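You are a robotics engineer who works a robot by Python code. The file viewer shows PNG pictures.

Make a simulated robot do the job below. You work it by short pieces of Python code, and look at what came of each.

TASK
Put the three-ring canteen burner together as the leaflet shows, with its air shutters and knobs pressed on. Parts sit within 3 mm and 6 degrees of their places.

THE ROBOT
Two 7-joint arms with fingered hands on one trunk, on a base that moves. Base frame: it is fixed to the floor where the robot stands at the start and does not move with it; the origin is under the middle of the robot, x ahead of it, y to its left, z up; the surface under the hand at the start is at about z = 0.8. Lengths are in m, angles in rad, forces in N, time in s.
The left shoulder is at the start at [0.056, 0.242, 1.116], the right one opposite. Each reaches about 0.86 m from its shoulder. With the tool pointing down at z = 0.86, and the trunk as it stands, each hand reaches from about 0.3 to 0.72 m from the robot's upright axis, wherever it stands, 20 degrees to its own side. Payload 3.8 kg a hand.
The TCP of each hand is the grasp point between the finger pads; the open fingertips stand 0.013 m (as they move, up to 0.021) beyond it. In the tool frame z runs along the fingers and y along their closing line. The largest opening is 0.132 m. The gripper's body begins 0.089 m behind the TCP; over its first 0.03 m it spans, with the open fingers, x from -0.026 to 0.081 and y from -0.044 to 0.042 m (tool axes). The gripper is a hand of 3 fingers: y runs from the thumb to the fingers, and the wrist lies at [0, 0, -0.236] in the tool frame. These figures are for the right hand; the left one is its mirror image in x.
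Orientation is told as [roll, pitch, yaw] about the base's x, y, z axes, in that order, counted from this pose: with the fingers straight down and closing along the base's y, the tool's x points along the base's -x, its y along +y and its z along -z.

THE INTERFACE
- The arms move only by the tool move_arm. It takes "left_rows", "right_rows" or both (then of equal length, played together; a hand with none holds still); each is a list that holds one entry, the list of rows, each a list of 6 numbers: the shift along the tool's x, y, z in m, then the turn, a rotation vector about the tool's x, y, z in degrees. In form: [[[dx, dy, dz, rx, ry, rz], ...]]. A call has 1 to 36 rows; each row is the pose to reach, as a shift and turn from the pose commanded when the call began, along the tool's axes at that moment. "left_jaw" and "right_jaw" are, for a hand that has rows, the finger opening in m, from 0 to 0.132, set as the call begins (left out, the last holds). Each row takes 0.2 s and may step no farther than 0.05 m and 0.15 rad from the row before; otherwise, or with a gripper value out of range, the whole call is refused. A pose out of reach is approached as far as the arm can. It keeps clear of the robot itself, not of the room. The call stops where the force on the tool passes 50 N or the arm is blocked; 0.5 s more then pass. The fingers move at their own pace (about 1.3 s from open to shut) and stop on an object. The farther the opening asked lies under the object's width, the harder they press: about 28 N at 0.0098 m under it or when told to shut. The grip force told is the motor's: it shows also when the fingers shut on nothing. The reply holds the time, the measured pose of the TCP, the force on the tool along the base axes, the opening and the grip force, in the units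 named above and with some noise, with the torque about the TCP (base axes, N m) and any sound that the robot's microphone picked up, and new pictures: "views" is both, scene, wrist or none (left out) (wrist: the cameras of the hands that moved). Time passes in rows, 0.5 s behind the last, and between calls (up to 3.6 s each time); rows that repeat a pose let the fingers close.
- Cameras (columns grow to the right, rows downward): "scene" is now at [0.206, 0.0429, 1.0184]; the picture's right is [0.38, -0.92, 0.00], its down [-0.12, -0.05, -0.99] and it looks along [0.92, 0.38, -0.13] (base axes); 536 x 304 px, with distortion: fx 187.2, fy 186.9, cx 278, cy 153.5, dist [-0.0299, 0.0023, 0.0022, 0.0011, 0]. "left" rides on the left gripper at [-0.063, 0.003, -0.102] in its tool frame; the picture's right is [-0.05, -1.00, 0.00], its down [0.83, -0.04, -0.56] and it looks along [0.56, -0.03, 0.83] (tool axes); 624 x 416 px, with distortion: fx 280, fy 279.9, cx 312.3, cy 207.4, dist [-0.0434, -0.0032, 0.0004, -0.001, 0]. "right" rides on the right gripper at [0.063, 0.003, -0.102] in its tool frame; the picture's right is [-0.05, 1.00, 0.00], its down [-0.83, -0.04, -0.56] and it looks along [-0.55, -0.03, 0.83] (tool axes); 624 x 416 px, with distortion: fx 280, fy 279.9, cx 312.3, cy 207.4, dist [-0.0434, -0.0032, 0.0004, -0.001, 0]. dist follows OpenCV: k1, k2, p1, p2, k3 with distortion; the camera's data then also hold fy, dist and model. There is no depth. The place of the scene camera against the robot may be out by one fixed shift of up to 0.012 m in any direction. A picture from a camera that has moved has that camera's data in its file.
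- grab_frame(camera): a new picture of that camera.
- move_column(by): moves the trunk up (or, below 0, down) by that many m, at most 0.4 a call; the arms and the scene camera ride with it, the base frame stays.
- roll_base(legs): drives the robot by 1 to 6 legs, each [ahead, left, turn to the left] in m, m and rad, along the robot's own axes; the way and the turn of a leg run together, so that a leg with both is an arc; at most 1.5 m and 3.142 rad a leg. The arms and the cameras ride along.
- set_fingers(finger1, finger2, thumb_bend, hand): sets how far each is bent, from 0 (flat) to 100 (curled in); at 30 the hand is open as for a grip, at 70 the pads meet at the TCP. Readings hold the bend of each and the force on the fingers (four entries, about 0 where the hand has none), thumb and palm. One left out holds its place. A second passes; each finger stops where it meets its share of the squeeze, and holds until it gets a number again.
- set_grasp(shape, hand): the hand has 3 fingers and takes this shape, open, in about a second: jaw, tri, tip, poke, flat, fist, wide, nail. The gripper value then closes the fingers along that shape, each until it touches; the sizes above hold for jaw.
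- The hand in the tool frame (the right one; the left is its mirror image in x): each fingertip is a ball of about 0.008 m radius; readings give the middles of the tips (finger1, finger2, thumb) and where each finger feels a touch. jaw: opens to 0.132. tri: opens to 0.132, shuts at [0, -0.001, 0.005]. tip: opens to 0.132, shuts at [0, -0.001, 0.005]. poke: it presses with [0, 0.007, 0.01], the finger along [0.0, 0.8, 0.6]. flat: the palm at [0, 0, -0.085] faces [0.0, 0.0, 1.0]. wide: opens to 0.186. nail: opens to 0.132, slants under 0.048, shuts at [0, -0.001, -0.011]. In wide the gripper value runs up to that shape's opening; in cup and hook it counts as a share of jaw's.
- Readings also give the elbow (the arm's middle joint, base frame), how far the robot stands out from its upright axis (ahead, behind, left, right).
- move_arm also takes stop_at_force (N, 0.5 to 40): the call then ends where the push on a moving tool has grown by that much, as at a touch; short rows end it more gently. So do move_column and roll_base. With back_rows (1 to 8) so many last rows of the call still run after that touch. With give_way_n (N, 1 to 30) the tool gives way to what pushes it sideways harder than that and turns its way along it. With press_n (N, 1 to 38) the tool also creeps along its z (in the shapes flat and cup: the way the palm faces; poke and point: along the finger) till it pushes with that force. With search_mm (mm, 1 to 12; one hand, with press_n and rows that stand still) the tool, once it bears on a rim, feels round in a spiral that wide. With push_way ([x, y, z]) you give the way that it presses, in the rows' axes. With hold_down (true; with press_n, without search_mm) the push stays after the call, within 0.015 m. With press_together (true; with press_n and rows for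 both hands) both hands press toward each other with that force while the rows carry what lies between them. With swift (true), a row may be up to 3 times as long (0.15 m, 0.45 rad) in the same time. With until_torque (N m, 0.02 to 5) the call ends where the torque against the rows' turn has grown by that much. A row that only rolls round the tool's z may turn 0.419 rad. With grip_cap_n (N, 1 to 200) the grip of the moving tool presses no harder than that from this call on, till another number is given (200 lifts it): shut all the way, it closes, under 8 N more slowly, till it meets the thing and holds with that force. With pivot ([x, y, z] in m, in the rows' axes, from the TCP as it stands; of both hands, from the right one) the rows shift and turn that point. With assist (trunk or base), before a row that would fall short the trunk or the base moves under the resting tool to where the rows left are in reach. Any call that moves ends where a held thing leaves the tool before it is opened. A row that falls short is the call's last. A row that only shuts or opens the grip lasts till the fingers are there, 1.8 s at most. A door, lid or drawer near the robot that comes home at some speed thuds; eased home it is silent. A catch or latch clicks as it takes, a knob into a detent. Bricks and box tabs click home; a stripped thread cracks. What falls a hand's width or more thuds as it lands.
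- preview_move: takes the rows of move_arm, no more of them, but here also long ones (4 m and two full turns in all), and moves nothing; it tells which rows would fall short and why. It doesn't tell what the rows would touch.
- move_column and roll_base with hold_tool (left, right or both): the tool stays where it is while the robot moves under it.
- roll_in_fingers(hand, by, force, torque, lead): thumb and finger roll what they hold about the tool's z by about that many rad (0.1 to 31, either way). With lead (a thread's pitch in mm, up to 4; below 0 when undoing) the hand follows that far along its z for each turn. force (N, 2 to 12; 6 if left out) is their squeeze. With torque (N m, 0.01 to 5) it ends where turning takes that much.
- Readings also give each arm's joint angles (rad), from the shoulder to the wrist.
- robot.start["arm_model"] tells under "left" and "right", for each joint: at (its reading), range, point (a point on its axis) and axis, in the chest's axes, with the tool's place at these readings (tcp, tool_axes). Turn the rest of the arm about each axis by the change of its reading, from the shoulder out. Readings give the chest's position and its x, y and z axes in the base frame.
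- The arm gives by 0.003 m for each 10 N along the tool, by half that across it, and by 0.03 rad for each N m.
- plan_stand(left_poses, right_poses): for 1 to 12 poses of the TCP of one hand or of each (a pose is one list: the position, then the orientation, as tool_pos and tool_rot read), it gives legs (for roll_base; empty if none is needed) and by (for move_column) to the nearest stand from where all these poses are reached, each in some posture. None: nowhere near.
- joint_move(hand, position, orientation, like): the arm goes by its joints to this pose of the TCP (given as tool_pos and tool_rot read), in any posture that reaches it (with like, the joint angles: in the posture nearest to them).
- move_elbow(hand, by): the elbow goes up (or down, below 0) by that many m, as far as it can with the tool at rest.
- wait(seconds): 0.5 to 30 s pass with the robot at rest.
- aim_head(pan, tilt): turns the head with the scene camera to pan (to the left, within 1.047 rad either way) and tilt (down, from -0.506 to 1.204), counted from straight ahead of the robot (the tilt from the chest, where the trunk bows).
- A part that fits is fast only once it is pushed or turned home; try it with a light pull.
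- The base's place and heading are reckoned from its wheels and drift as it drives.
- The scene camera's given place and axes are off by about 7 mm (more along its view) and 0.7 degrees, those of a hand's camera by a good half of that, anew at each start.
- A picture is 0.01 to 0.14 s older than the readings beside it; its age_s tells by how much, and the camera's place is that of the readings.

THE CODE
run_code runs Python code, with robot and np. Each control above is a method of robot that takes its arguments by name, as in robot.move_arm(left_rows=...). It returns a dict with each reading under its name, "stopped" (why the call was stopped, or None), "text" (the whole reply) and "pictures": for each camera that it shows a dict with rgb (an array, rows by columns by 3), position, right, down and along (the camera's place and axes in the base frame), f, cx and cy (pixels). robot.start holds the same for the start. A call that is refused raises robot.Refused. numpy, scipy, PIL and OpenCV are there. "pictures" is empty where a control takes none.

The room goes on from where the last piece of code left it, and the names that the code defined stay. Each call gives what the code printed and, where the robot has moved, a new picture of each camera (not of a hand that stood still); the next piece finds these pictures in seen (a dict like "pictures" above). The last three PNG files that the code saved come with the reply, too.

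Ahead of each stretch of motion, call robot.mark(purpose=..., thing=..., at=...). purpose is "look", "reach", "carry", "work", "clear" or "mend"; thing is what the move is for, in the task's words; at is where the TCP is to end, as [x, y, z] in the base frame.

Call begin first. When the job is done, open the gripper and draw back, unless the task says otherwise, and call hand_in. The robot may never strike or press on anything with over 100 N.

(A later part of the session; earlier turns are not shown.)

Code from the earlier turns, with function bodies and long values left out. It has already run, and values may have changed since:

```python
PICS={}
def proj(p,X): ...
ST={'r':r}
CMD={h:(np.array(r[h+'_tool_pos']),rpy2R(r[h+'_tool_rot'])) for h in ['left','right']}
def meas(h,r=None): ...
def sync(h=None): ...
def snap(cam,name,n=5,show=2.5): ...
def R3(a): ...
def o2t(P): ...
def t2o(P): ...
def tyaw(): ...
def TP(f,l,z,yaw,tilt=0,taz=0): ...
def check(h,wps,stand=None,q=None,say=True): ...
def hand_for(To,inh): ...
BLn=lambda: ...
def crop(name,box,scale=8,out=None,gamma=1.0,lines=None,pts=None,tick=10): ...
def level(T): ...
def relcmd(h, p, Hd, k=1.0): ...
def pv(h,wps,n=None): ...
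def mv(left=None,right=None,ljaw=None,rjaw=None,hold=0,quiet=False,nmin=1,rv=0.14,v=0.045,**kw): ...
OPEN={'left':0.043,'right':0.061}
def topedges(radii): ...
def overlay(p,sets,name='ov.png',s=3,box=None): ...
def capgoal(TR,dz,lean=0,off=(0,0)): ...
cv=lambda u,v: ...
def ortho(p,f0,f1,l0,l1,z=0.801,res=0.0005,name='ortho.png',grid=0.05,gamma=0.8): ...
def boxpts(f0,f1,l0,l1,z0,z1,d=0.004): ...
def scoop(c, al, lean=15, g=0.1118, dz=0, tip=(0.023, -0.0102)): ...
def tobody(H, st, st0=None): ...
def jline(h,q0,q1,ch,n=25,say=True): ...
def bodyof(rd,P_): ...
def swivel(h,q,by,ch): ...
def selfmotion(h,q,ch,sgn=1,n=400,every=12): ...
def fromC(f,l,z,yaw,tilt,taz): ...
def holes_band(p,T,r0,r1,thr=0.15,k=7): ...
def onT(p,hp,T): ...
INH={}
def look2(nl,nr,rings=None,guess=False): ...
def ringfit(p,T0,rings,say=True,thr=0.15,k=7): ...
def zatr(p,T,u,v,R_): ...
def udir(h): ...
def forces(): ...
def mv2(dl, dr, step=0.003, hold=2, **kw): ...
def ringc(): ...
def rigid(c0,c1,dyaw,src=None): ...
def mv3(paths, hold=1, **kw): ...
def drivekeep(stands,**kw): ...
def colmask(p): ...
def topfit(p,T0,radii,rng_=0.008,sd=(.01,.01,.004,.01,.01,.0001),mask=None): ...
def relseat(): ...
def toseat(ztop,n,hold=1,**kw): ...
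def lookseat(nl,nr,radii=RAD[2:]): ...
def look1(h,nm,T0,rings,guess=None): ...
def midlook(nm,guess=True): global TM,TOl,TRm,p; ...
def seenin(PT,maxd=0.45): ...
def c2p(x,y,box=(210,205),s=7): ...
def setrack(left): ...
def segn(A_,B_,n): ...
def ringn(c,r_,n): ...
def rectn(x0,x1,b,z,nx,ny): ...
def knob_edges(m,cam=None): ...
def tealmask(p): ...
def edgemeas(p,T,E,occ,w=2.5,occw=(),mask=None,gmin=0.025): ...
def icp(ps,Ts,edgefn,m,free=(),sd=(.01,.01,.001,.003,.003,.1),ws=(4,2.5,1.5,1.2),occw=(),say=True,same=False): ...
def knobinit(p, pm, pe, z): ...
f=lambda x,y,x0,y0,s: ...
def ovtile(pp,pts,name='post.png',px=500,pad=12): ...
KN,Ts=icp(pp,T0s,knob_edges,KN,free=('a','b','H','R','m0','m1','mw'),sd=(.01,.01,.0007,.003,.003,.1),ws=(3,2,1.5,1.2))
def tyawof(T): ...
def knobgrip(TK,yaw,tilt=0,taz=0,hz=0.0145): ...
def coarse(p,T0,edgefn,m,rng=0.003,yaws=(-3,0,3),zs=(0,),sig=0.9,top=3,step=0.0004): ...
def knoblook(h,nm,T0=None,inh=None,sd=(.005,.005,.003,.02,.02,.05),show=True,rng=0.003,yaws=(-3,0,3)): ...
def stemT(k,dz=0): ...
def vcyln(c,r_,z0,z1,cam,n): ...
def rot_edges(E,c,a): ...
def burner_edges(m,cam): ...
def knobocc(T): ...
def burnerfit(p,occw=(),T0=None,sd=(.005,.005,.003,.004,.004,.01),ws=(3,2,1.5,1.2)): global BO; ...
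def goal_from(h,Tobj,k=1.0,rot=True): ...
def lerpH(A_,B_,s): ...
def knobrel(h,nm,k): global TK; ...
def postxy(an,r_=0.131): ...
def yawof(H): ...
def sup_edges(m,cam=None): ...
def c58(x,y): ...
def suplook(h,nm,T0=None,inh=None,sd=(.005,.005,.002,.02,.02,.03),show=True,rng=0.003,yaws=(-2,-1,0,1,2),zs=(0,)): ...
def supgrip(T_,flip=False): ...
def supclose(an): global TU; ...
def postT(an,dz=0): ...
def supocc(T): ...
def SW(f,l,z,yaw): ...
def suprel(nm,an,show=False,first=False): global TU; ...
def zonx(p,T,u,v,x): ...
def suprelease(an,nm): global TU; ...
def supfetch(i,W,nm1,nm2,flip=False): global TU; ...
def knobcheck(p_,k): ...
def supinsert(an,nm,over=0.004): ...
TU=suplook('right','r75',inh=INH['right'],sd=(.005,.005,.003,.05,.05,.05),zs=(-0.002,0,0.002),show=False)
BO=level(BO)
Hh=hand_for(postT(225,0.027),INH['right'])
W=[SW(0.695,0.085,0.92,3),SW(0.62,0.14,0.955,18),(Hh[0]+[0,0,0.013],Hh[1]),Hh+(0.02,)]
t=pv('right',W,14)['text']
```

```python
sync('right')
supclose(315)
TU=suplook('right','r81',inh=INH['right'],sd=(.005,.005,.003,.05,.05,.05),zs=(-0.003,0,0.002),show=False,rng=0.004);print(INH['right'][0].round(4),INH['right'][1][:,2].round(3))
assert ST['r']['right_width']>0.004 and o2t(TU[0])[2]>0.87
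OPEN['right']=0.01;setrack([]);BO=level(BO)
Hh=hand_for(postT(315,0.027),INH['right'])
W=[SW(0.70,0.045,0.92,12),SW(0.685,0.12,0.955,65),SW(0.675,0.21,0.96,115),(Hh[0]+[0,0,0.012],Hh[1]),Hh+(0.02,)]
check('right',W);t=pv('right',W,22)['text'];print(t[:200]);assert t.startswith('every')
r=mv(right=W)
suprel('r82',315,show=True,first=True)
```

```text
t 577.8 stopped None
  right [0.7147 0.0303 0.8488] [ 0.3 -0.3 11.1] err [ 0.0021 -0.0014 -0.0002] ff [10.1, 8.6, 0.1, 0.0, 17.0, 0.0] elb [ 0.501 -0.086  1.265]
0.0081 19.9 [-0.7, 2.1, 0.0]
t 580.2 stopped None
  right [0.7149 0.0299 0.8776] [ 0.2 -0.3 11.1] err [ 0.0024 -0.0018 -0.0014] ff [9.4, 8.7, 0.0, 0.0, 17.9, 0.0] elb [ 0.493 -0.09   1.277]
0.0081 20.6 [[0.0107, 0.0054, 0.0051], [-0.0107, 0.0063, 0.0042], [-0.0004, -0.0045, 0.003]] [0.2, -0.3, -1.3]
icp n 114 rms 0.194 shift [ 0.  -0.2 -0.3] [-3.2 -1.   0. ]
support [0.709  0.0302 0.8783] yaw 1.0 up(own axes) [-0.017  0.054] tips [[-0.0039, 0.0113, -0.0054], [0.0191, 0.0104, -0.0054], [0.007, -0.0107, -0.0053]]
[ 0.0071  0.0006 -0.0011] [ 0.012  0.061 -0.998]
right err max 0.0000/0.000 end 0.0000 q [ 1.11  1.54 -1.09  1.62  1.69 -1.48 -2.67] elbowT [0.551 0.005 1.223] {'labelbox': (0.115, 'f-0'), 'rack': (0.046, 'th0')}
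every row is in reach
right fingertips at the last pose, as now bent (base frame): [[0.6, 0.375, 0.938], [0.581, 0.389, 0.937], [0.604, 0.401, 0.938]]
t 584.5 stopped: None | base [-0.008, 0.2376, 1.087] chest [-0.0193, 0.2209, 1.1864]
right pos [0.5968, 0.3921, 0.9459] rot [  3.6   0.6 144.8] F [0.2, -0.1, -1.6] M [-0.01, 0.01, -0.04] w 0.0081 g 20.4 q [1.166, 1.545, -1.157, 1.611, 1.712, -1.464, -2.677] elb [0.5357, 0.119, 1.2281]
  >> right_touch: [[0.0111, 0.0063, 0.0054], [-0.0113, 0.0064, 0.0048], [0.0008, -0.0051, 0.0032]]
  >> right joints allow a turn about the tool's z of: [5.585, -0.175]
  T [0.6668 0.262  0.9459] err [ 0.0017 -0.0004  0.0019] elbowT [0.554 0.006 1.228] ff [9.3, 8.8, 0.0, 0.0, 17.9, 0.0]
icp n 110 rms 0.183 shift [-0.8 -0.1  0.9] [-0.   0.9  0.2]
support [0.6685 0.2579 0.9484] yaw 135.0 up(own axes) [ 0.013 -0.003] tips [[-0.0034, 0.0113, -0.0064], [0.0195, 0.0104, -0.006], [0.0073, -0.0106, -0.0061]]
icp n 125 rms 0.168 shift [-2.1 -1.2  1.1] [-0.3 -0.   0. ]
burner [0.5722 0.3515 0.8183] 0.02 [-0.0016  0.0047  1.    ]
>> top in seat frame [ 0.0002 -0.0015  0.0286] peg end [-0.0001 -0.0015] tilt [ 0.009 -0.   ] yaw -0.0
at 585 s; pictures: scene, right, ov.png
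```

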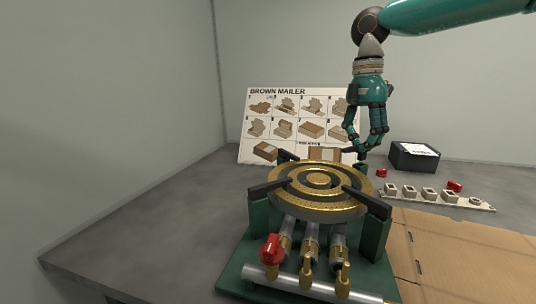

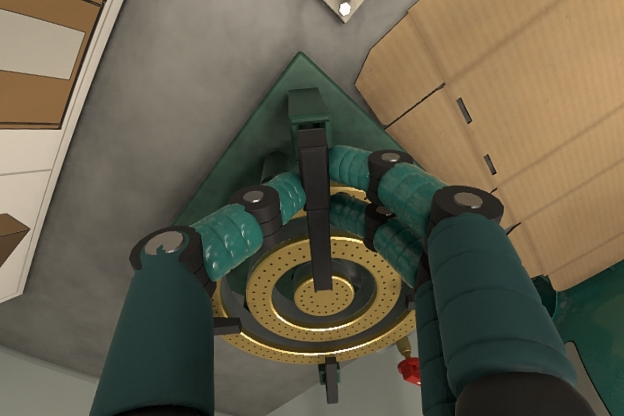

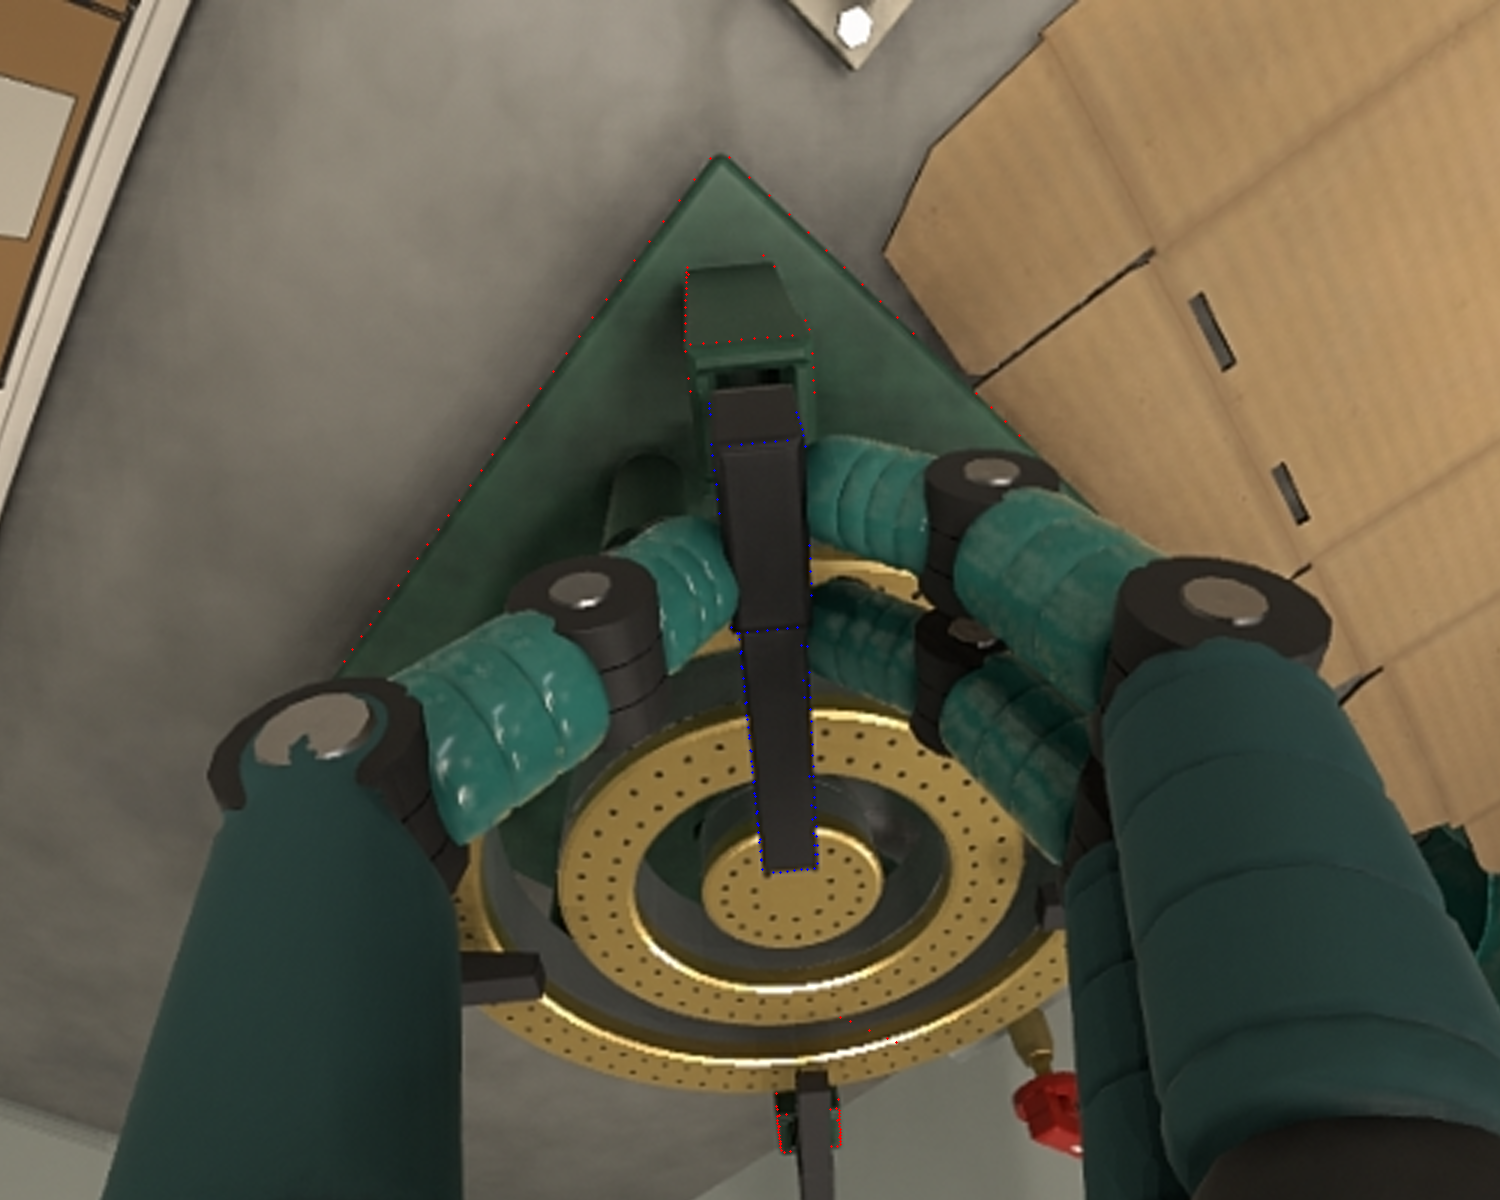

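```python
import inspect
S=postT(315)
robot.mark(purpose='carry',thing='pan support',at=list(map(float,meas('right')[0]+[0,0,-0.029])))
r=supinsert(315,'r83',over=0.003)
```

```text
t 586.7 stopped None
  right [0.6651 0.2611 0.9145] [  3.6   0.5 145.4] err [ 0.0009 -0.0002  0.002 ] ff [10.1, 9.8, 0.1, 0.1, 18.8, 0.1] elb [0.553 0.01  1.216]
[-2.74, 1.69, 4.0] [-0.02, 0.03, -0.04]
icp n 104 rms 0.196 shift [-0.2  0.3 -0. ] [-0.5  0.2 -0.3]
support [0.6667 0.2551 0.9168] yaw 135.2 up(own axes) [0.013 0.005] tips [[-0.0033, 0.0111, -0.0063], [0.0197, 0.0102, -0.0058], [0.0076, -0.0108, -0.0062]]
icp n 120 rms 0.210 shift [-0.6  0.1 -2. ] [ 0.2 -0.1  0. ]
burner [0.5716 0.3517 0.8163] 0.06 [-0.0017 -0.0037  1.    ]
>> top in seat frame [-0.0005  0.0007 -0.0005] peg end [-0.001   0.0007] tilt [0.013 0.001] yaw 0.2
at 587 s; pictures: scene, right
```

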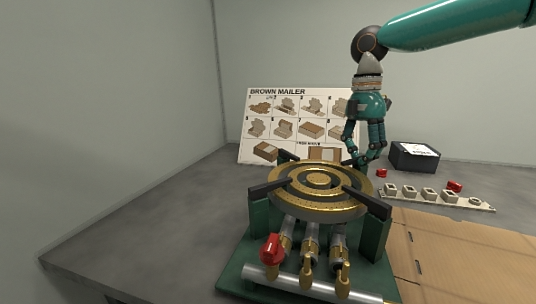

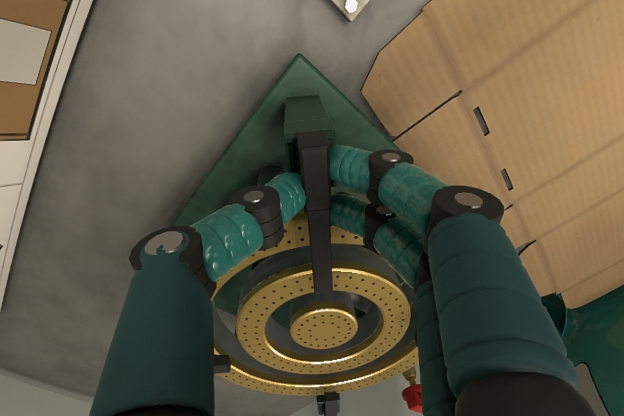

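```python
suprelease(315,'r84')
print(ST['r']['right_joint angles'])
```

```text
t 590.9 stopped None
  right [0.6662 0.2612 0.9384] [  3.7   0.5 145.2] err [ 0.002   0.0001 -0.0021] ff [0.0, 0.0, 0.1, 0.0, 0.0, 0.1] elb [0.553 0.003 1.225]
icp n 116 rms 0.195 shift [0.4 1.4 0.4] [ 0.  -0.2 -0.1]
burner [0.5719 0.3531 0.8168] -0.03 [-0.0037 -0.0015  1.    ]
icp n 142 rms 0.166 shift [-0.4  0.   0.8] [ 0.   0.1 -0.5]
support [0.6669 0.2568 0.9189] yaw 135.5 up(own axes) [0.004 0.003] tips [[-0.0042, 0.0186, 0.0133], [0.0202, 0.0174, 0.0148], [0.006, -0.0228, 0.0136]]
>> top in seat frame [-0.0004  0.0005  0.0008] tilt [ 0.002 -0.001] yaw 0.5 vs cap [0.1354 0.0003 0.0212]
[1.138, 1.539, -1.145, 1.616, 1.702, -1.449, -2.684]
at 591 s; pictures: scene, right, left, post.png
```

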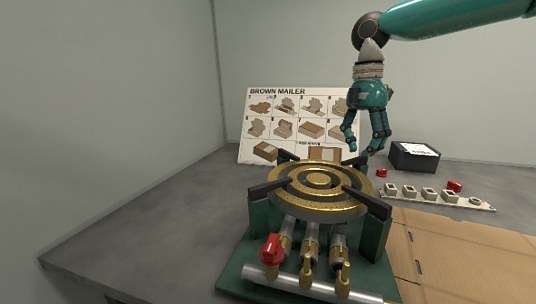

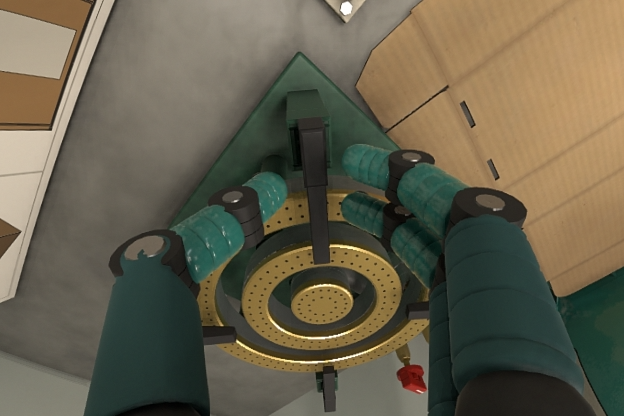

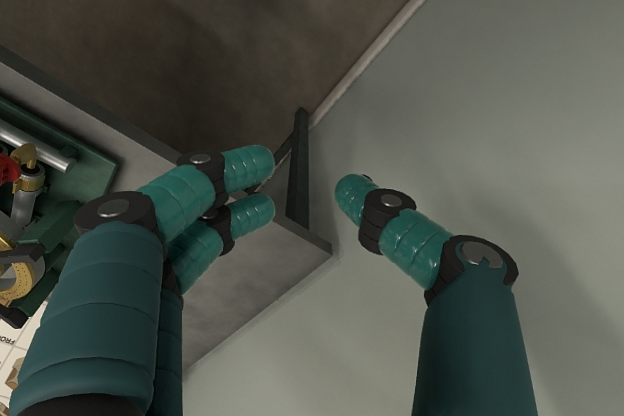

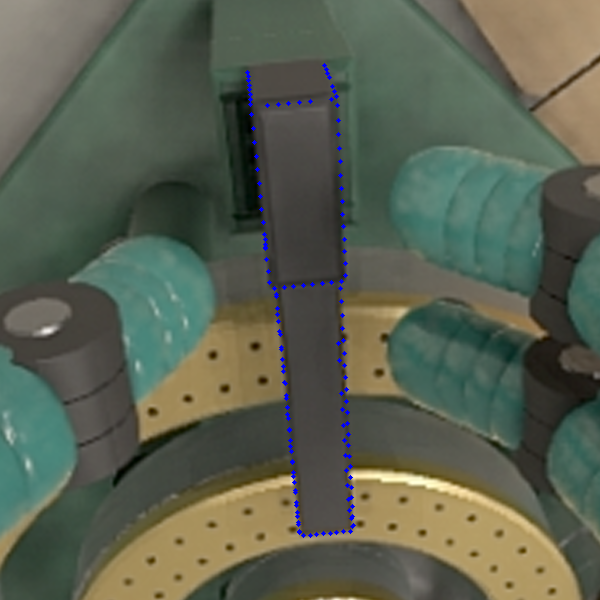

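```python
print(KN)
p=snap('scene','s19',n=6,show=0)
TKA=(t2o([0.830,0.161,0.801]),R3(np.radians(-66.6+tyaw())))
TKB=(t2o([0.781,-0.021,0.801]),R3(np.radians(-156+tyaw())))
print(proj(p,np.array([TKA[0],TKB[0]])))
```

```text
{'a': np.float64(0.015545679376208273), 'b': np.float64(0.00597488417944633), 'H': np.float64(0.02055132691581555), 'c': 0.0014, 'R': np.float64(0.01612877191845418), 'hs': 0.004, 'm0': np.float64(0.0019691618268279816), 'm1': np.float64(0.01417791219666324), 'mw': np.float64(0.0010266721107676533)}
[[375.57387791 176.15467092]
 [447.20951013 190.61853353]]
at 591 s; pictures: none, as the robot has not moved
```

```python
def kp(T_): 
    E=knob_edges(KN)[0][:,:3];return E@T_[1].T+T_[0]
crop('s19',(360,140,500,215),scale=8,out='c1',pts=None)
overlay(p,[(kp(TKA),(0,255,0)),(kp(TKB),(0,255,0))],s=8,box=(360,140,500,215))
sync('right')
for yaw in (113.4,110,105,100):
    G=knobgrip(TKA,yaw);Hh=(G[0]+[0,0,0.035],G[1])
    c=CMD['right'];mid=(t2o([0.74,0.215,0.945]),lerpH(c,Hh,0.5)[1]);m2=(t2o([0.812,0.17,0.905]),lerpH(c,Hh,0.9)[1])
    print(yaw);check('right',[mid,m2,Hh,G])
print(o2t(CMD['right'][0]),tyaw())
```

```text
113.4
right err max 0.0068/0.023 end 0.0068 q [ 0.86  1.26 -0.91  0.76  1.58 -1.31 -3.  ] elbowT [0.555 0.042 1.13 ] {'rack': (0.059, 'f-1'), 'mleaf': (0.029, 'th2'), 'knobA': (-0.003, 'th0'), 'labelbox': (0.027, 'cam'), 'washer': (0.044, 'th0')}
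110
right err max 0.0025/0.008 end 0.0025 q [ 0.89  1.23 -0.91  0.68  1.58 -1.33 -3.  ] elbowT [0.556 0.053 1.127] {'rack': (0.059, 'f-1'), 'mleaf': (0.031, 'th2'), 'knobA': (-0.003, 'th0'), 'labelbox': (0.026, 'cam'), 'washer': (0.044, 'th0')}
105
right err max 0.0000/0.000 end 0.0000 q [ 0.99  1.24 -1.18  0.63  1.78 -1.27 -2.96] elbowT [0.559 0.064 1.14 ] {'rack': (0.059, 'f-1'), 'mleaf': (0.035, 'th2'), 'knobA': (-0.003, 'th0'), 'labelbox': (0.026, 'cam'), 'washer': (0.045, 'th0')}
100
right err max 0.0000/0.000 end 0.0000 q [ 0.99  1.24 -1.18  0.63  1.78 -1.27 -2.87] elbowT [0.559 0.064 1.14 ] {'rack': (0.06, 'f-1'), 'mleaf': (0.038, 'palm'), 'knobA': (-0.003, 'th0'), 'labelbox': (0.026, 'cam'), 'washer': (0.045, 'th0')}
[0.66621039 0.26120094 0.9384    ] 11.043538129722277
at 591 s; pictures: c1.png, ov.png
```

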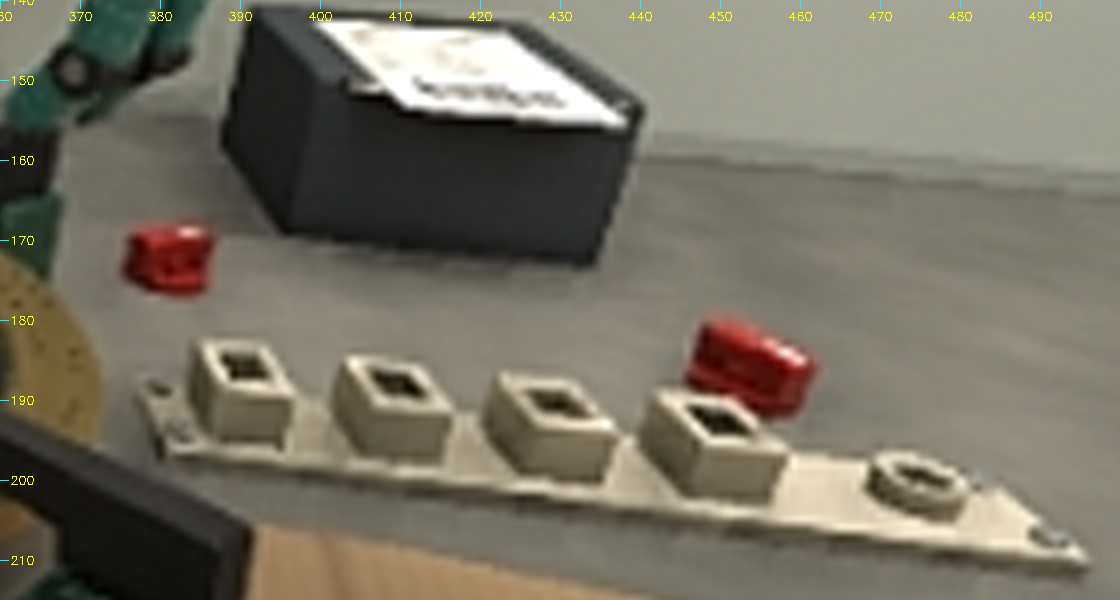

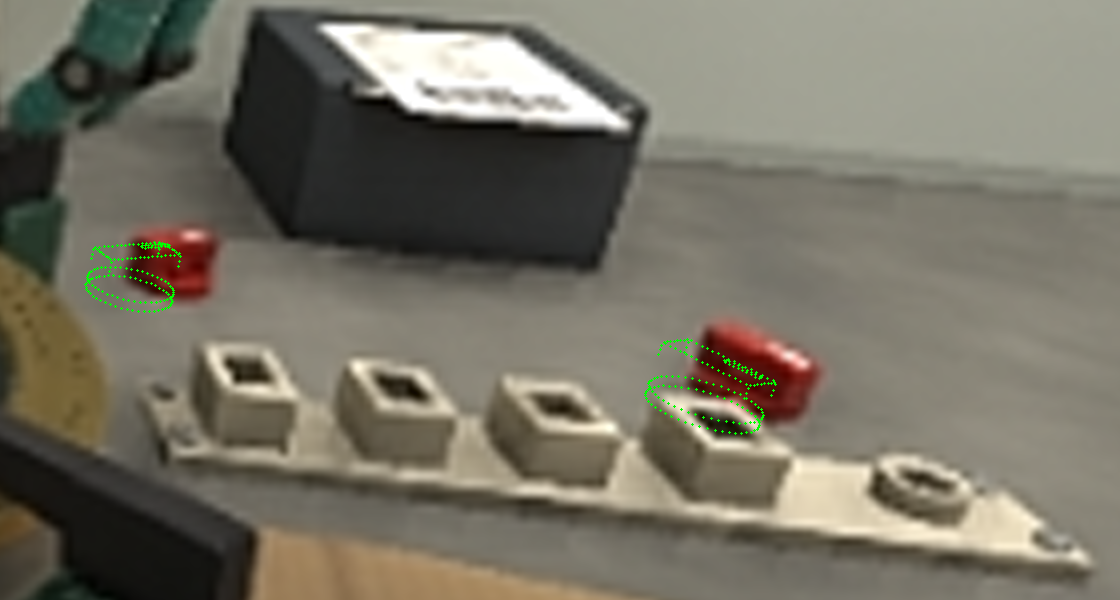

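```python
G=knobgrip(TKA,106);Hh=(G[0]+[0,0,0.038],G[1])
c=CMD['right'];m0=(t2o([0.685,0.25,0.95]),lerpH(c,Hh,0.15)[1]);mid=(t2o([0.75,0.21,0.945]),lerpH(c,Hh,0.55)[1]);m2=(t2o([0.815,0.168,0.90]),lerpH(c,Hh,0.93)[1])
check('right',[m0,mid,m2,Hh])
robot.mark(purpose='reach',thing='knob',at=list(map(float,G[0])))
r=mv(right=[m0,mid,m2,(Hh[0],Hh[1],0.025)],rjaw=0.028,hold=1)
p=snap('right','r85',n=3,show=2)
print(r['right_joint angles'])
```

```text
right err max 0.0000/0.000 end 0.0000 q [ 1.03  1.32 -1.18  0.72  1.77 -1.32 -2.93] elbowT [0.56  0.049 1.163] {'rack': (0.075, 'f-1'), 'mleaf': (0.035, 'th2'), 'knobA': (0.023, 'th0'), 'labelbox': (0.061, 'f+0'), 'washer': (0.066, 'th0')}
t 592.9 stopped: None | base [-0.008, 0.2376, 1.087] chest [-0.0188, 0.2208, 1.1848]
right pos [0.7749, 0.3232, 0.8588] rot [ 1.000e-01 -3.000e-01  1.172e+02] F [0.1, 0.6, -0.3] M [-0.04, -0.02, 0.01] w 0.0261 g 0.2 q [1.016, 1.325, -1.162, 0.735, 1.775, -1.319, -2.93] elb [0.5334, 0.1598, 1.1618]
  >> right joints allow a turn about the tool's z of: [5.934, 0.0]
  T [0.8284 0.1603 0.8588] err [-0.001  -0.0008  0.0003] elbowT [0.56  0.046 1.162] ff [0.0, 0.1, 0.1, 0.0, 0.1, 0.0]
[1.016, 1.325, -1.162, 0.735, 1.775, -1.319, -2.93]
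at 593 s; pictures: scene, right, r85.png
```

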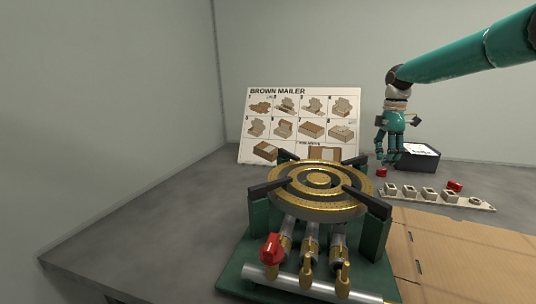

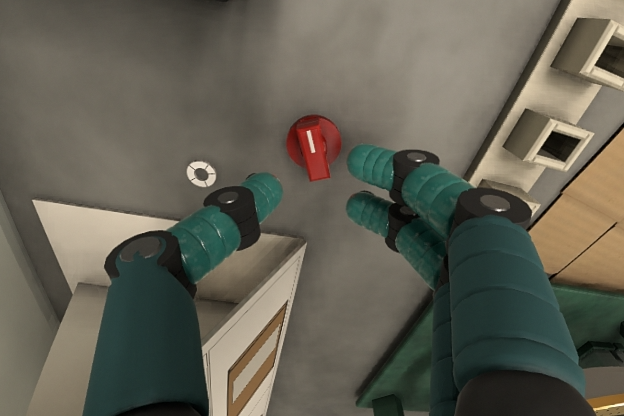

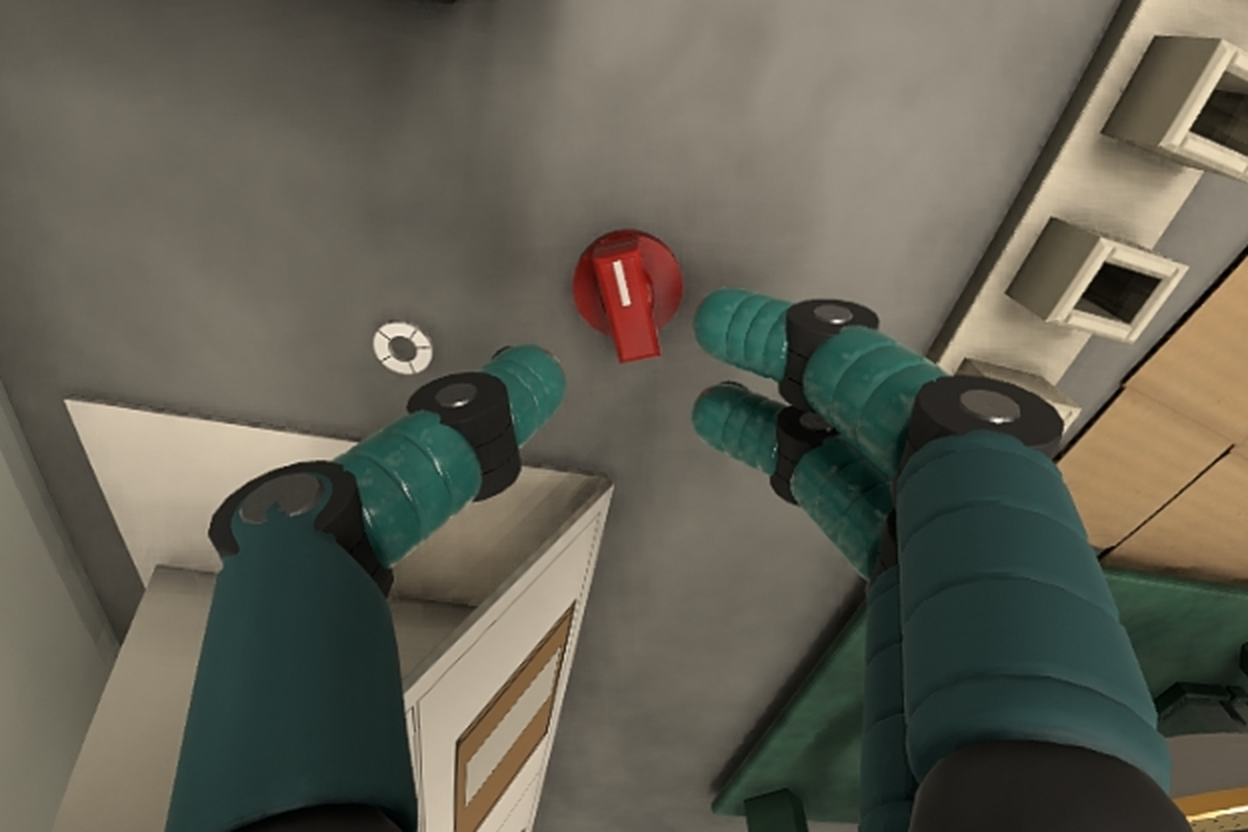

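```python
p=PICS['r85']
T0=knobinit(p,(308.5,125),(320,179),0.801);print(o2t(T0[0]),tyawof(T0))
TK=knoblook('right',p,T0,rng=0.004)
for yaw in (106,108,110):
    G=relcmd('right',p,knobgrip(TK,yaw),k=0.5);print(yaw,o2t(G[0]));check('right',[G])
```

```text
[0.82463423 0.15914486 0.801     ] -65.3587591022721
icp n 161 rms 0.187 shift [-0.7  0.2 -1.5] [-0.2  0.1  1. ]
knob [0.8247 0.1604 0.7995] yaw -64.4 up [0.003 0.001 1.   ] tips in knob [[0.0071, -0.0237, 0.0513], [-0.0164, -0.0194, 0.0531], [0.0025, 0.0229, 0.0532]]
106 [0.82659949 0.15985017 0.81952312]
right err max 0.0000/0.000 end 0.0000 q [ 0.97  1.26 -1.17  0.68  1.77 -1.26 -2.95] elbowT [0.559 0.056 1.141] {'mleaf': (0.038, 'palm'), 'labelbox': (0.025, 'cam'), 'knobA': (-0.005, 'th0'), 'rack': (0.056, 'f-1'), 'washer': (0.046, 'th0')}
108 [0.8266046  0.15983348 0.81952312]
right err max 0.0000/0.000 end 0.0000 q [ 0.97  1.26 -1.17  0.68  1.77 -1.26 -2.98] elbowT [0.559 0.056 1.141] {'mleaf': (0.037, 'palm'), 'labelbox': (0.025, 'cam'), 'knobA': (-0.005, 'th0'), 'rack': (0.056, 'f-1'), 'washer': (0.046, 'th0')}
110 [0.82661028 0.15981698 0.81952312]
right err max 0.0005/0.002 end 0.0005 q [ 0.89  1.24 -0.94  0.68  1.61 -1.32 -3.  ] elbowT [0.556 0.052 1.129] {'mleaf': (0.037, 'palm'), 'labelbox': (0.025, 'cam'), 'knobA': (-0.005, 'th0'), 'rack': (0.056, 'f-1'), 'washer': (0.046, 'th0')}
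at 593 s; pictures: post.png
```

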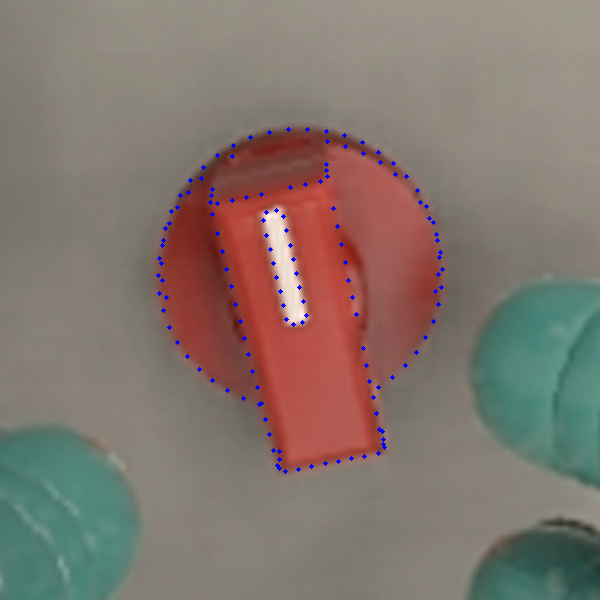

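```python
G=relcmd('right',p,knobgrip(TK,106),k=0.5);G=(G[0],CMD['right'][1])
c=CMD['right'];r=mv3({'right':[lerpH(c,G,s) for s in (0.3,0.65,0.9,1.0)]},hold=1)
TK=knoblook('right','r86',TK)
```

```text
t 594.8 stopped None
  right [0.8259 0.1585 0.8201] [  0.   -0.3 117.2] err [-0.0004 -0.0014  0.0006] ff [0.0, 0.0, 0.1, 0.0, 0.1, 0.0] elb [0.56  0.057 1.142]
icp n 147 rms 0.208 shift [ 0.4 -0.   1. ] [0.2 0.2 0.6]
knob [0.8247 0.1607 0.8005] yaw -63.8 up [ 0.003 -0.003  1.   ] tips in knob [[0.0067, -0.0269, 0.0126], [-0.0168, -0.0224, 0.0142], [0.0025, 0.0197, 0.0145]]
at 595 s; pictures: scene, right, post.png
```

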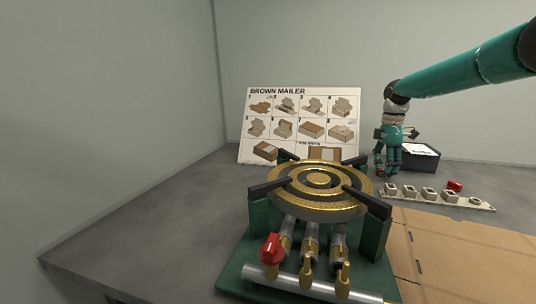

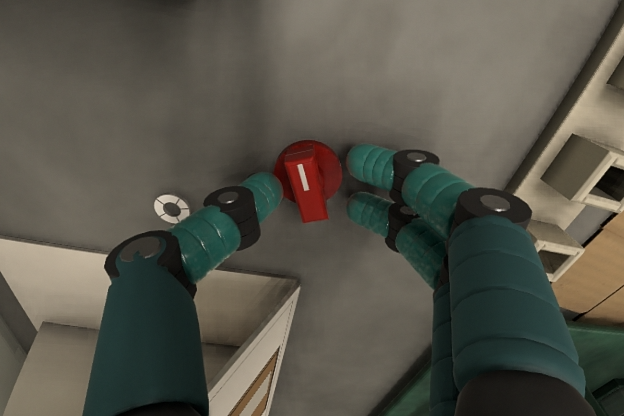

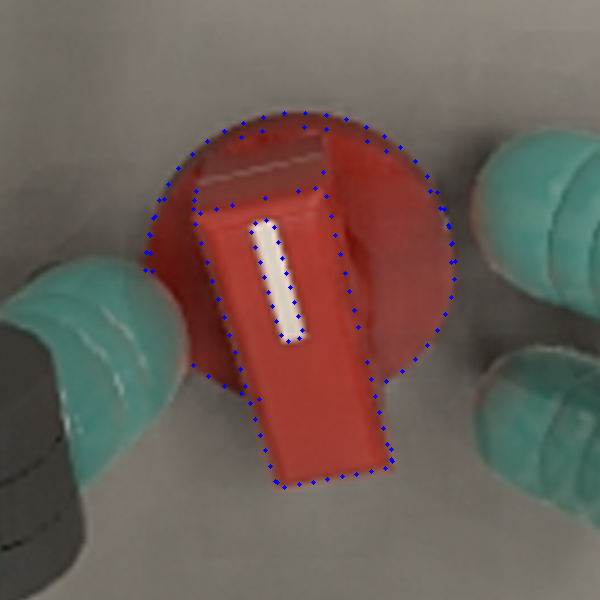

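```python
c=CMD['right'];d=level(TK)[1]@[0.0022,0.002,0.0004];G=(c[0]+d,c[1])
r=mv3({'right':[G]*6},hold=0,right_jaw=0.0,grip_cap_n=22)
print(r['right_gripper_width'] if 'right_gripper_width' in r else [k for k in r if k.startswith('right')])
TK=knoblook('right','r87',TK,yaws=(-12,-9,-6,-3,0))
```

```text
t 596.2 stopped None
  right [0.8267 0.1581 0.8203] [  0.   -0.3 117.2] err [-0.0025 -0.0011  0.0004] ff [8.3, 7.6, 0.0, 0.1, 15.5, 0.0] elb [0.559 0.058 1.138]
['right_tool_pos', 'right_tool_rot', 'right_wrist_force', 'right_mean force', 'right_moment', 'right_width', 'right_grip_force', 'right_shape', 'right_bend', 'right_finger forces', 'right_fingertips', 'right_touch', 'right_joint angles', 'right_elbow', "right joints allow a turn about the tool's z of"]
icp n 109 rms 0.198 shift [-0.5  0.  -1. ] [-0.   0.8 -0.9]
knob [0.8239 0.1611 0.7996] yaw -70.7 up [ 0.01  -0.015  1.   ] tips in knob [[0.0136, -0.0118, 0.0131], [-0.0101, -0.0116, 0.0134], [0.0036, 0.0119, 0.0153]]
at 596 s; pictures: scene, right, post.png
```

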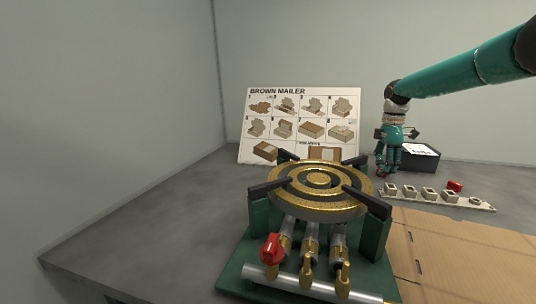

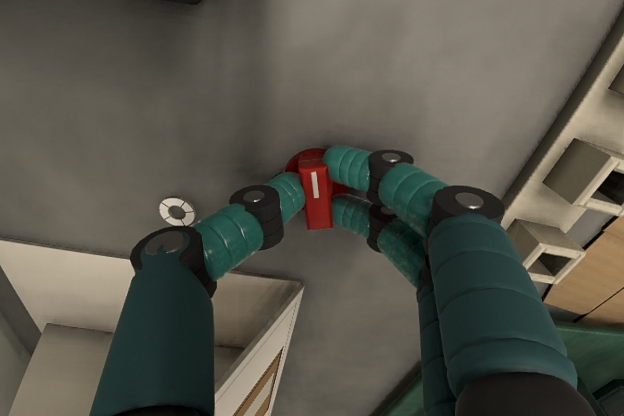

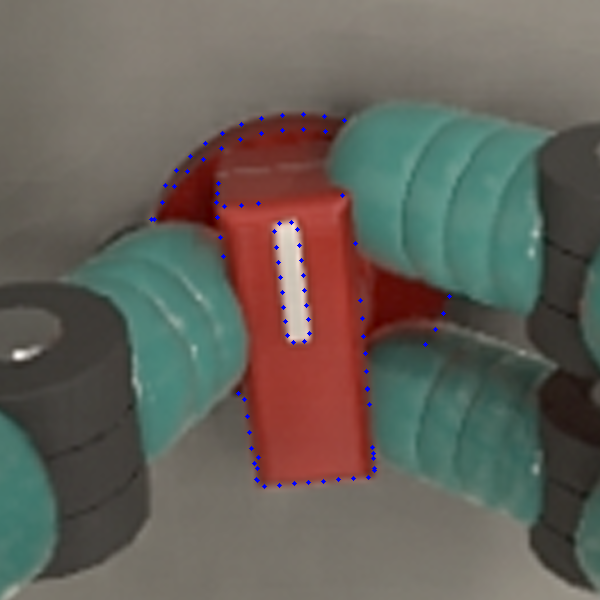

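```python
Hs=hand_for(level(stemT(0,0.018)),INH['right']);print(o2t(Hs[0]),tyawof(Hs))
c=CMD['right']
def W(f,l,z,s): return (t2o([f,l,z]),lerpH(c,Hs,s)[1])
path=[(c[0]+[0,0,0.025],c[1],0.02),W(0.80,0.16,0.90,0.08),W(0.72,0.165,0.945,0.25),W(0.55,0.20,0.96,0.6),W(0.44,0.285,0.96,0.88),W(0.398,0.34,0.95,0.98),(Hs[0],Hs[1],0.02)]
check('right',[w[:2] for w in path]+[(Hs[0]+[0,0,-0.032],Hs[1])])
print(pv('right',[w[:2] for w in path]+[(Hs[0]+[0,0,-0.032],Hs[1])])['text'][:900])
```

```text
[0.38284048 0.35249644 0.927966  ] -183.16415968668724
right err max 0.0000/0.000 end 0.0000 q [ 1.18  1.15 -1.17  2.32  1.4  -1.49  0.79] elbowT [0.562 0.113 1.16 ] {'mleaf': (0.042, 'palm'), 'labelbox': (0.038, 'cam'), 'knobA': (-0.001, 'th0'), 'rack': (0.064, 'f-1'), 'washer': (0.054, 'th0')}
every row is in reach
right fingertips at the last pose, as now bent (base frame): [[0.287, 0.436, 0.893], [0.311, 0.44, 0.892], [0.302, 0.415, 0.895]]
at 596 s; pictures: scene
```

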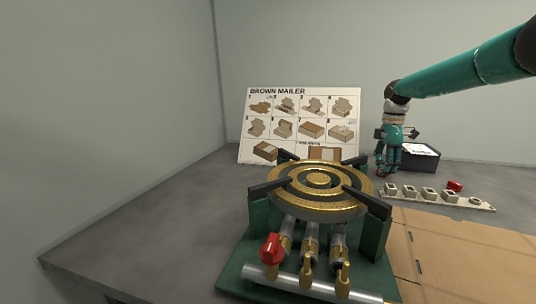

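```python
robot.mark(purpose='carry',thing='knob',at=list(map(float,Hs[0]+[0,0,-0.03])))
r=mv(right=path,hold=1)
p=snap('right','r88',n=3,show=2)
TK=knoblook('right',p,inh=INH['right'],rng=0.002)
```

```text
t 601.1 stopped: None | base [-0.008, 0.2376, 1.087] chest [-0.0188, 0.2208, 1.1848]
right pos [0.3042, 0.4274, 0.9286] rot [0.1 1.  8. ] F [0.1, -0.2, 0.2] M [-0.01, 0.01, 0.02] w 0.008 g 15.5 q [1.255, 1.194, -1.15, 2.33, 1.501, -1.501, 0.777] elb [0.5281, 0.2209, 1.1837]
  >> right_touch: [[0.011, 0.0065, 0.006], [-0.0119, 0.0073, 0.0039], [0.0004, -0.0067, 0.0038]]
  >> right joints allow a turn about the tool's z of: [2.269, -3.665]
  T [0.3864 0.3527 0.9286] err [0.0034 0.0009 0.0006] elbowT [0.567 0.107 1.184] ff [7.4, 6.9, 0.0, 0.1, 14.4, 0.1]
icp n 105 rms 0.216 shift [-0.3  0.  -1. ] [-0.   0.5 -0.2]
knob [0.389  0.3539 0.9102] yaw -180.0 up [-0.004 -0.004  1.   ] tips in knob [[0.0145, -0.0117, 0.015], [-0.0094, -0.011, 0.0152], [0.0039, 0.0125, 0.0157]]
at 601 s; pictures: scene, right, r88.png, post.png
```

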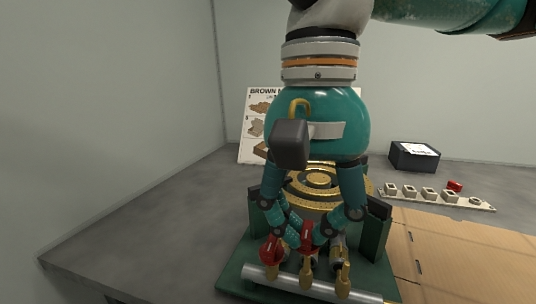

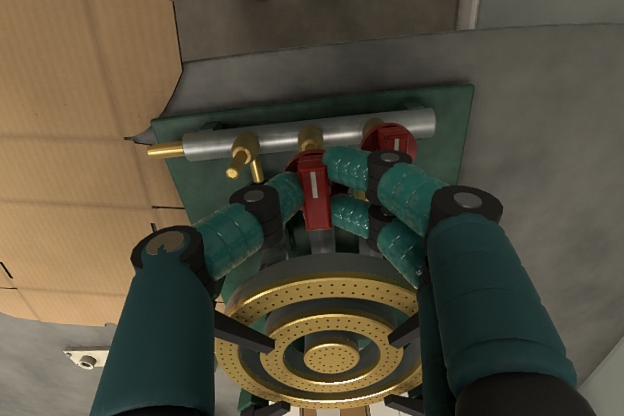

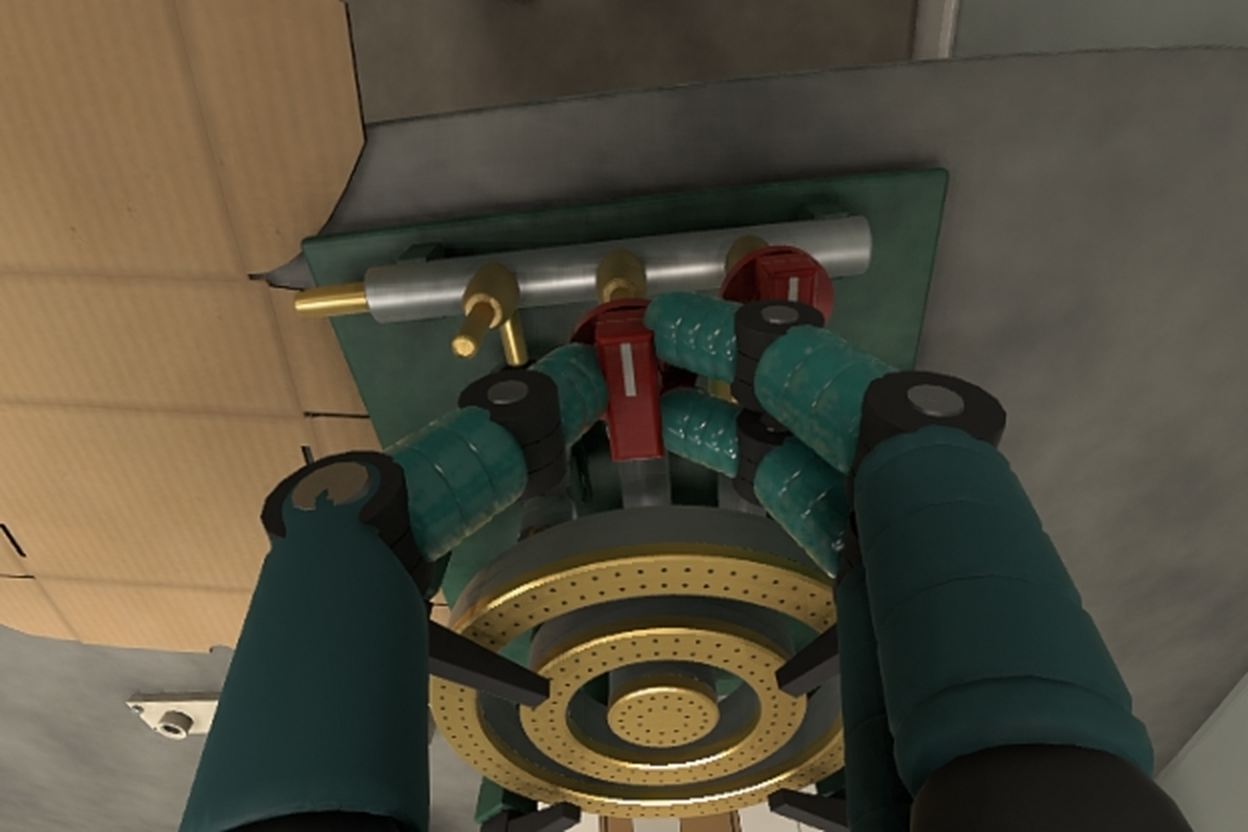

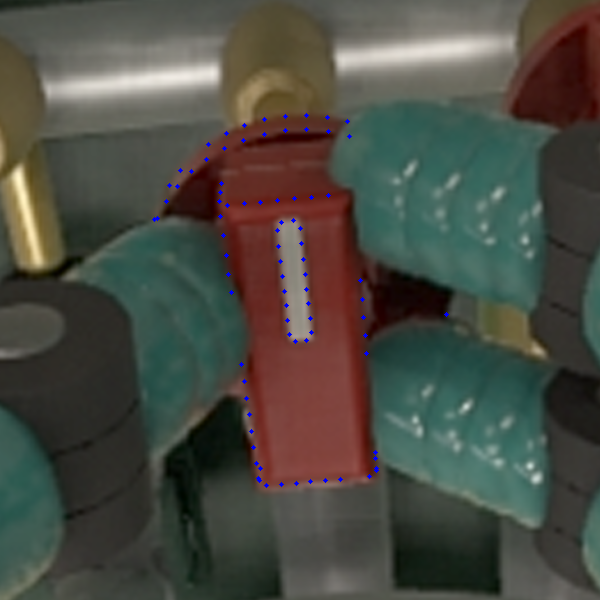

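```python
burnerfit(p,knobocc(TK),ws=(6,4,3,2,1.5,1.2),sd=(.006,.006,.003,.004,.004,.02));pts=icp.pts
S=stemT(0);print('knob in stem frame',(S[1].T@(TK[0]-S[0])).round(4),'tilt',(S[1].T@TK[1][:,2]).round(3)[:2],'yaw %.1f'%((tyawof(TK)-tyawof(S)+180)%360-180))
th=np.linspace(0,2*np.pi,16)
def ring_(T_,r_): return T_[0]+np.c_[r_*np.cos(th),r_*np.sin(th),0*th]@T_[1].T
overlay(p,[(pts[0],(0,0,255)),(ring_(stemT(-1),0.003),(255,0,0)),(ring_(stemT(0),0.003),(255,0,0)),(kp(stemT(1,-0.0125)),(0,255,0))],s=4,box=(130,70,490,400))
knobcheck(p,1)
```

```text
icp n 124 rms 0.211 shift [ 1.  -1.5  1.1] [-0.4  0.1 -0.1]
burner [0.573  0.3515 0.8178] -0.15 [9.0e-04 7.3e-03 1.0e+00]
knob in stem frame [-0.0018 -0.0013  0.0165] tilt [0.007 0.01 ] yaw 0.1
knob 1 in stem frame [-0.002   0.0011 -0.0121] tilt [ 0.017 -0.003] yaw 1.6
at 601 s; pictures: ov.png
```

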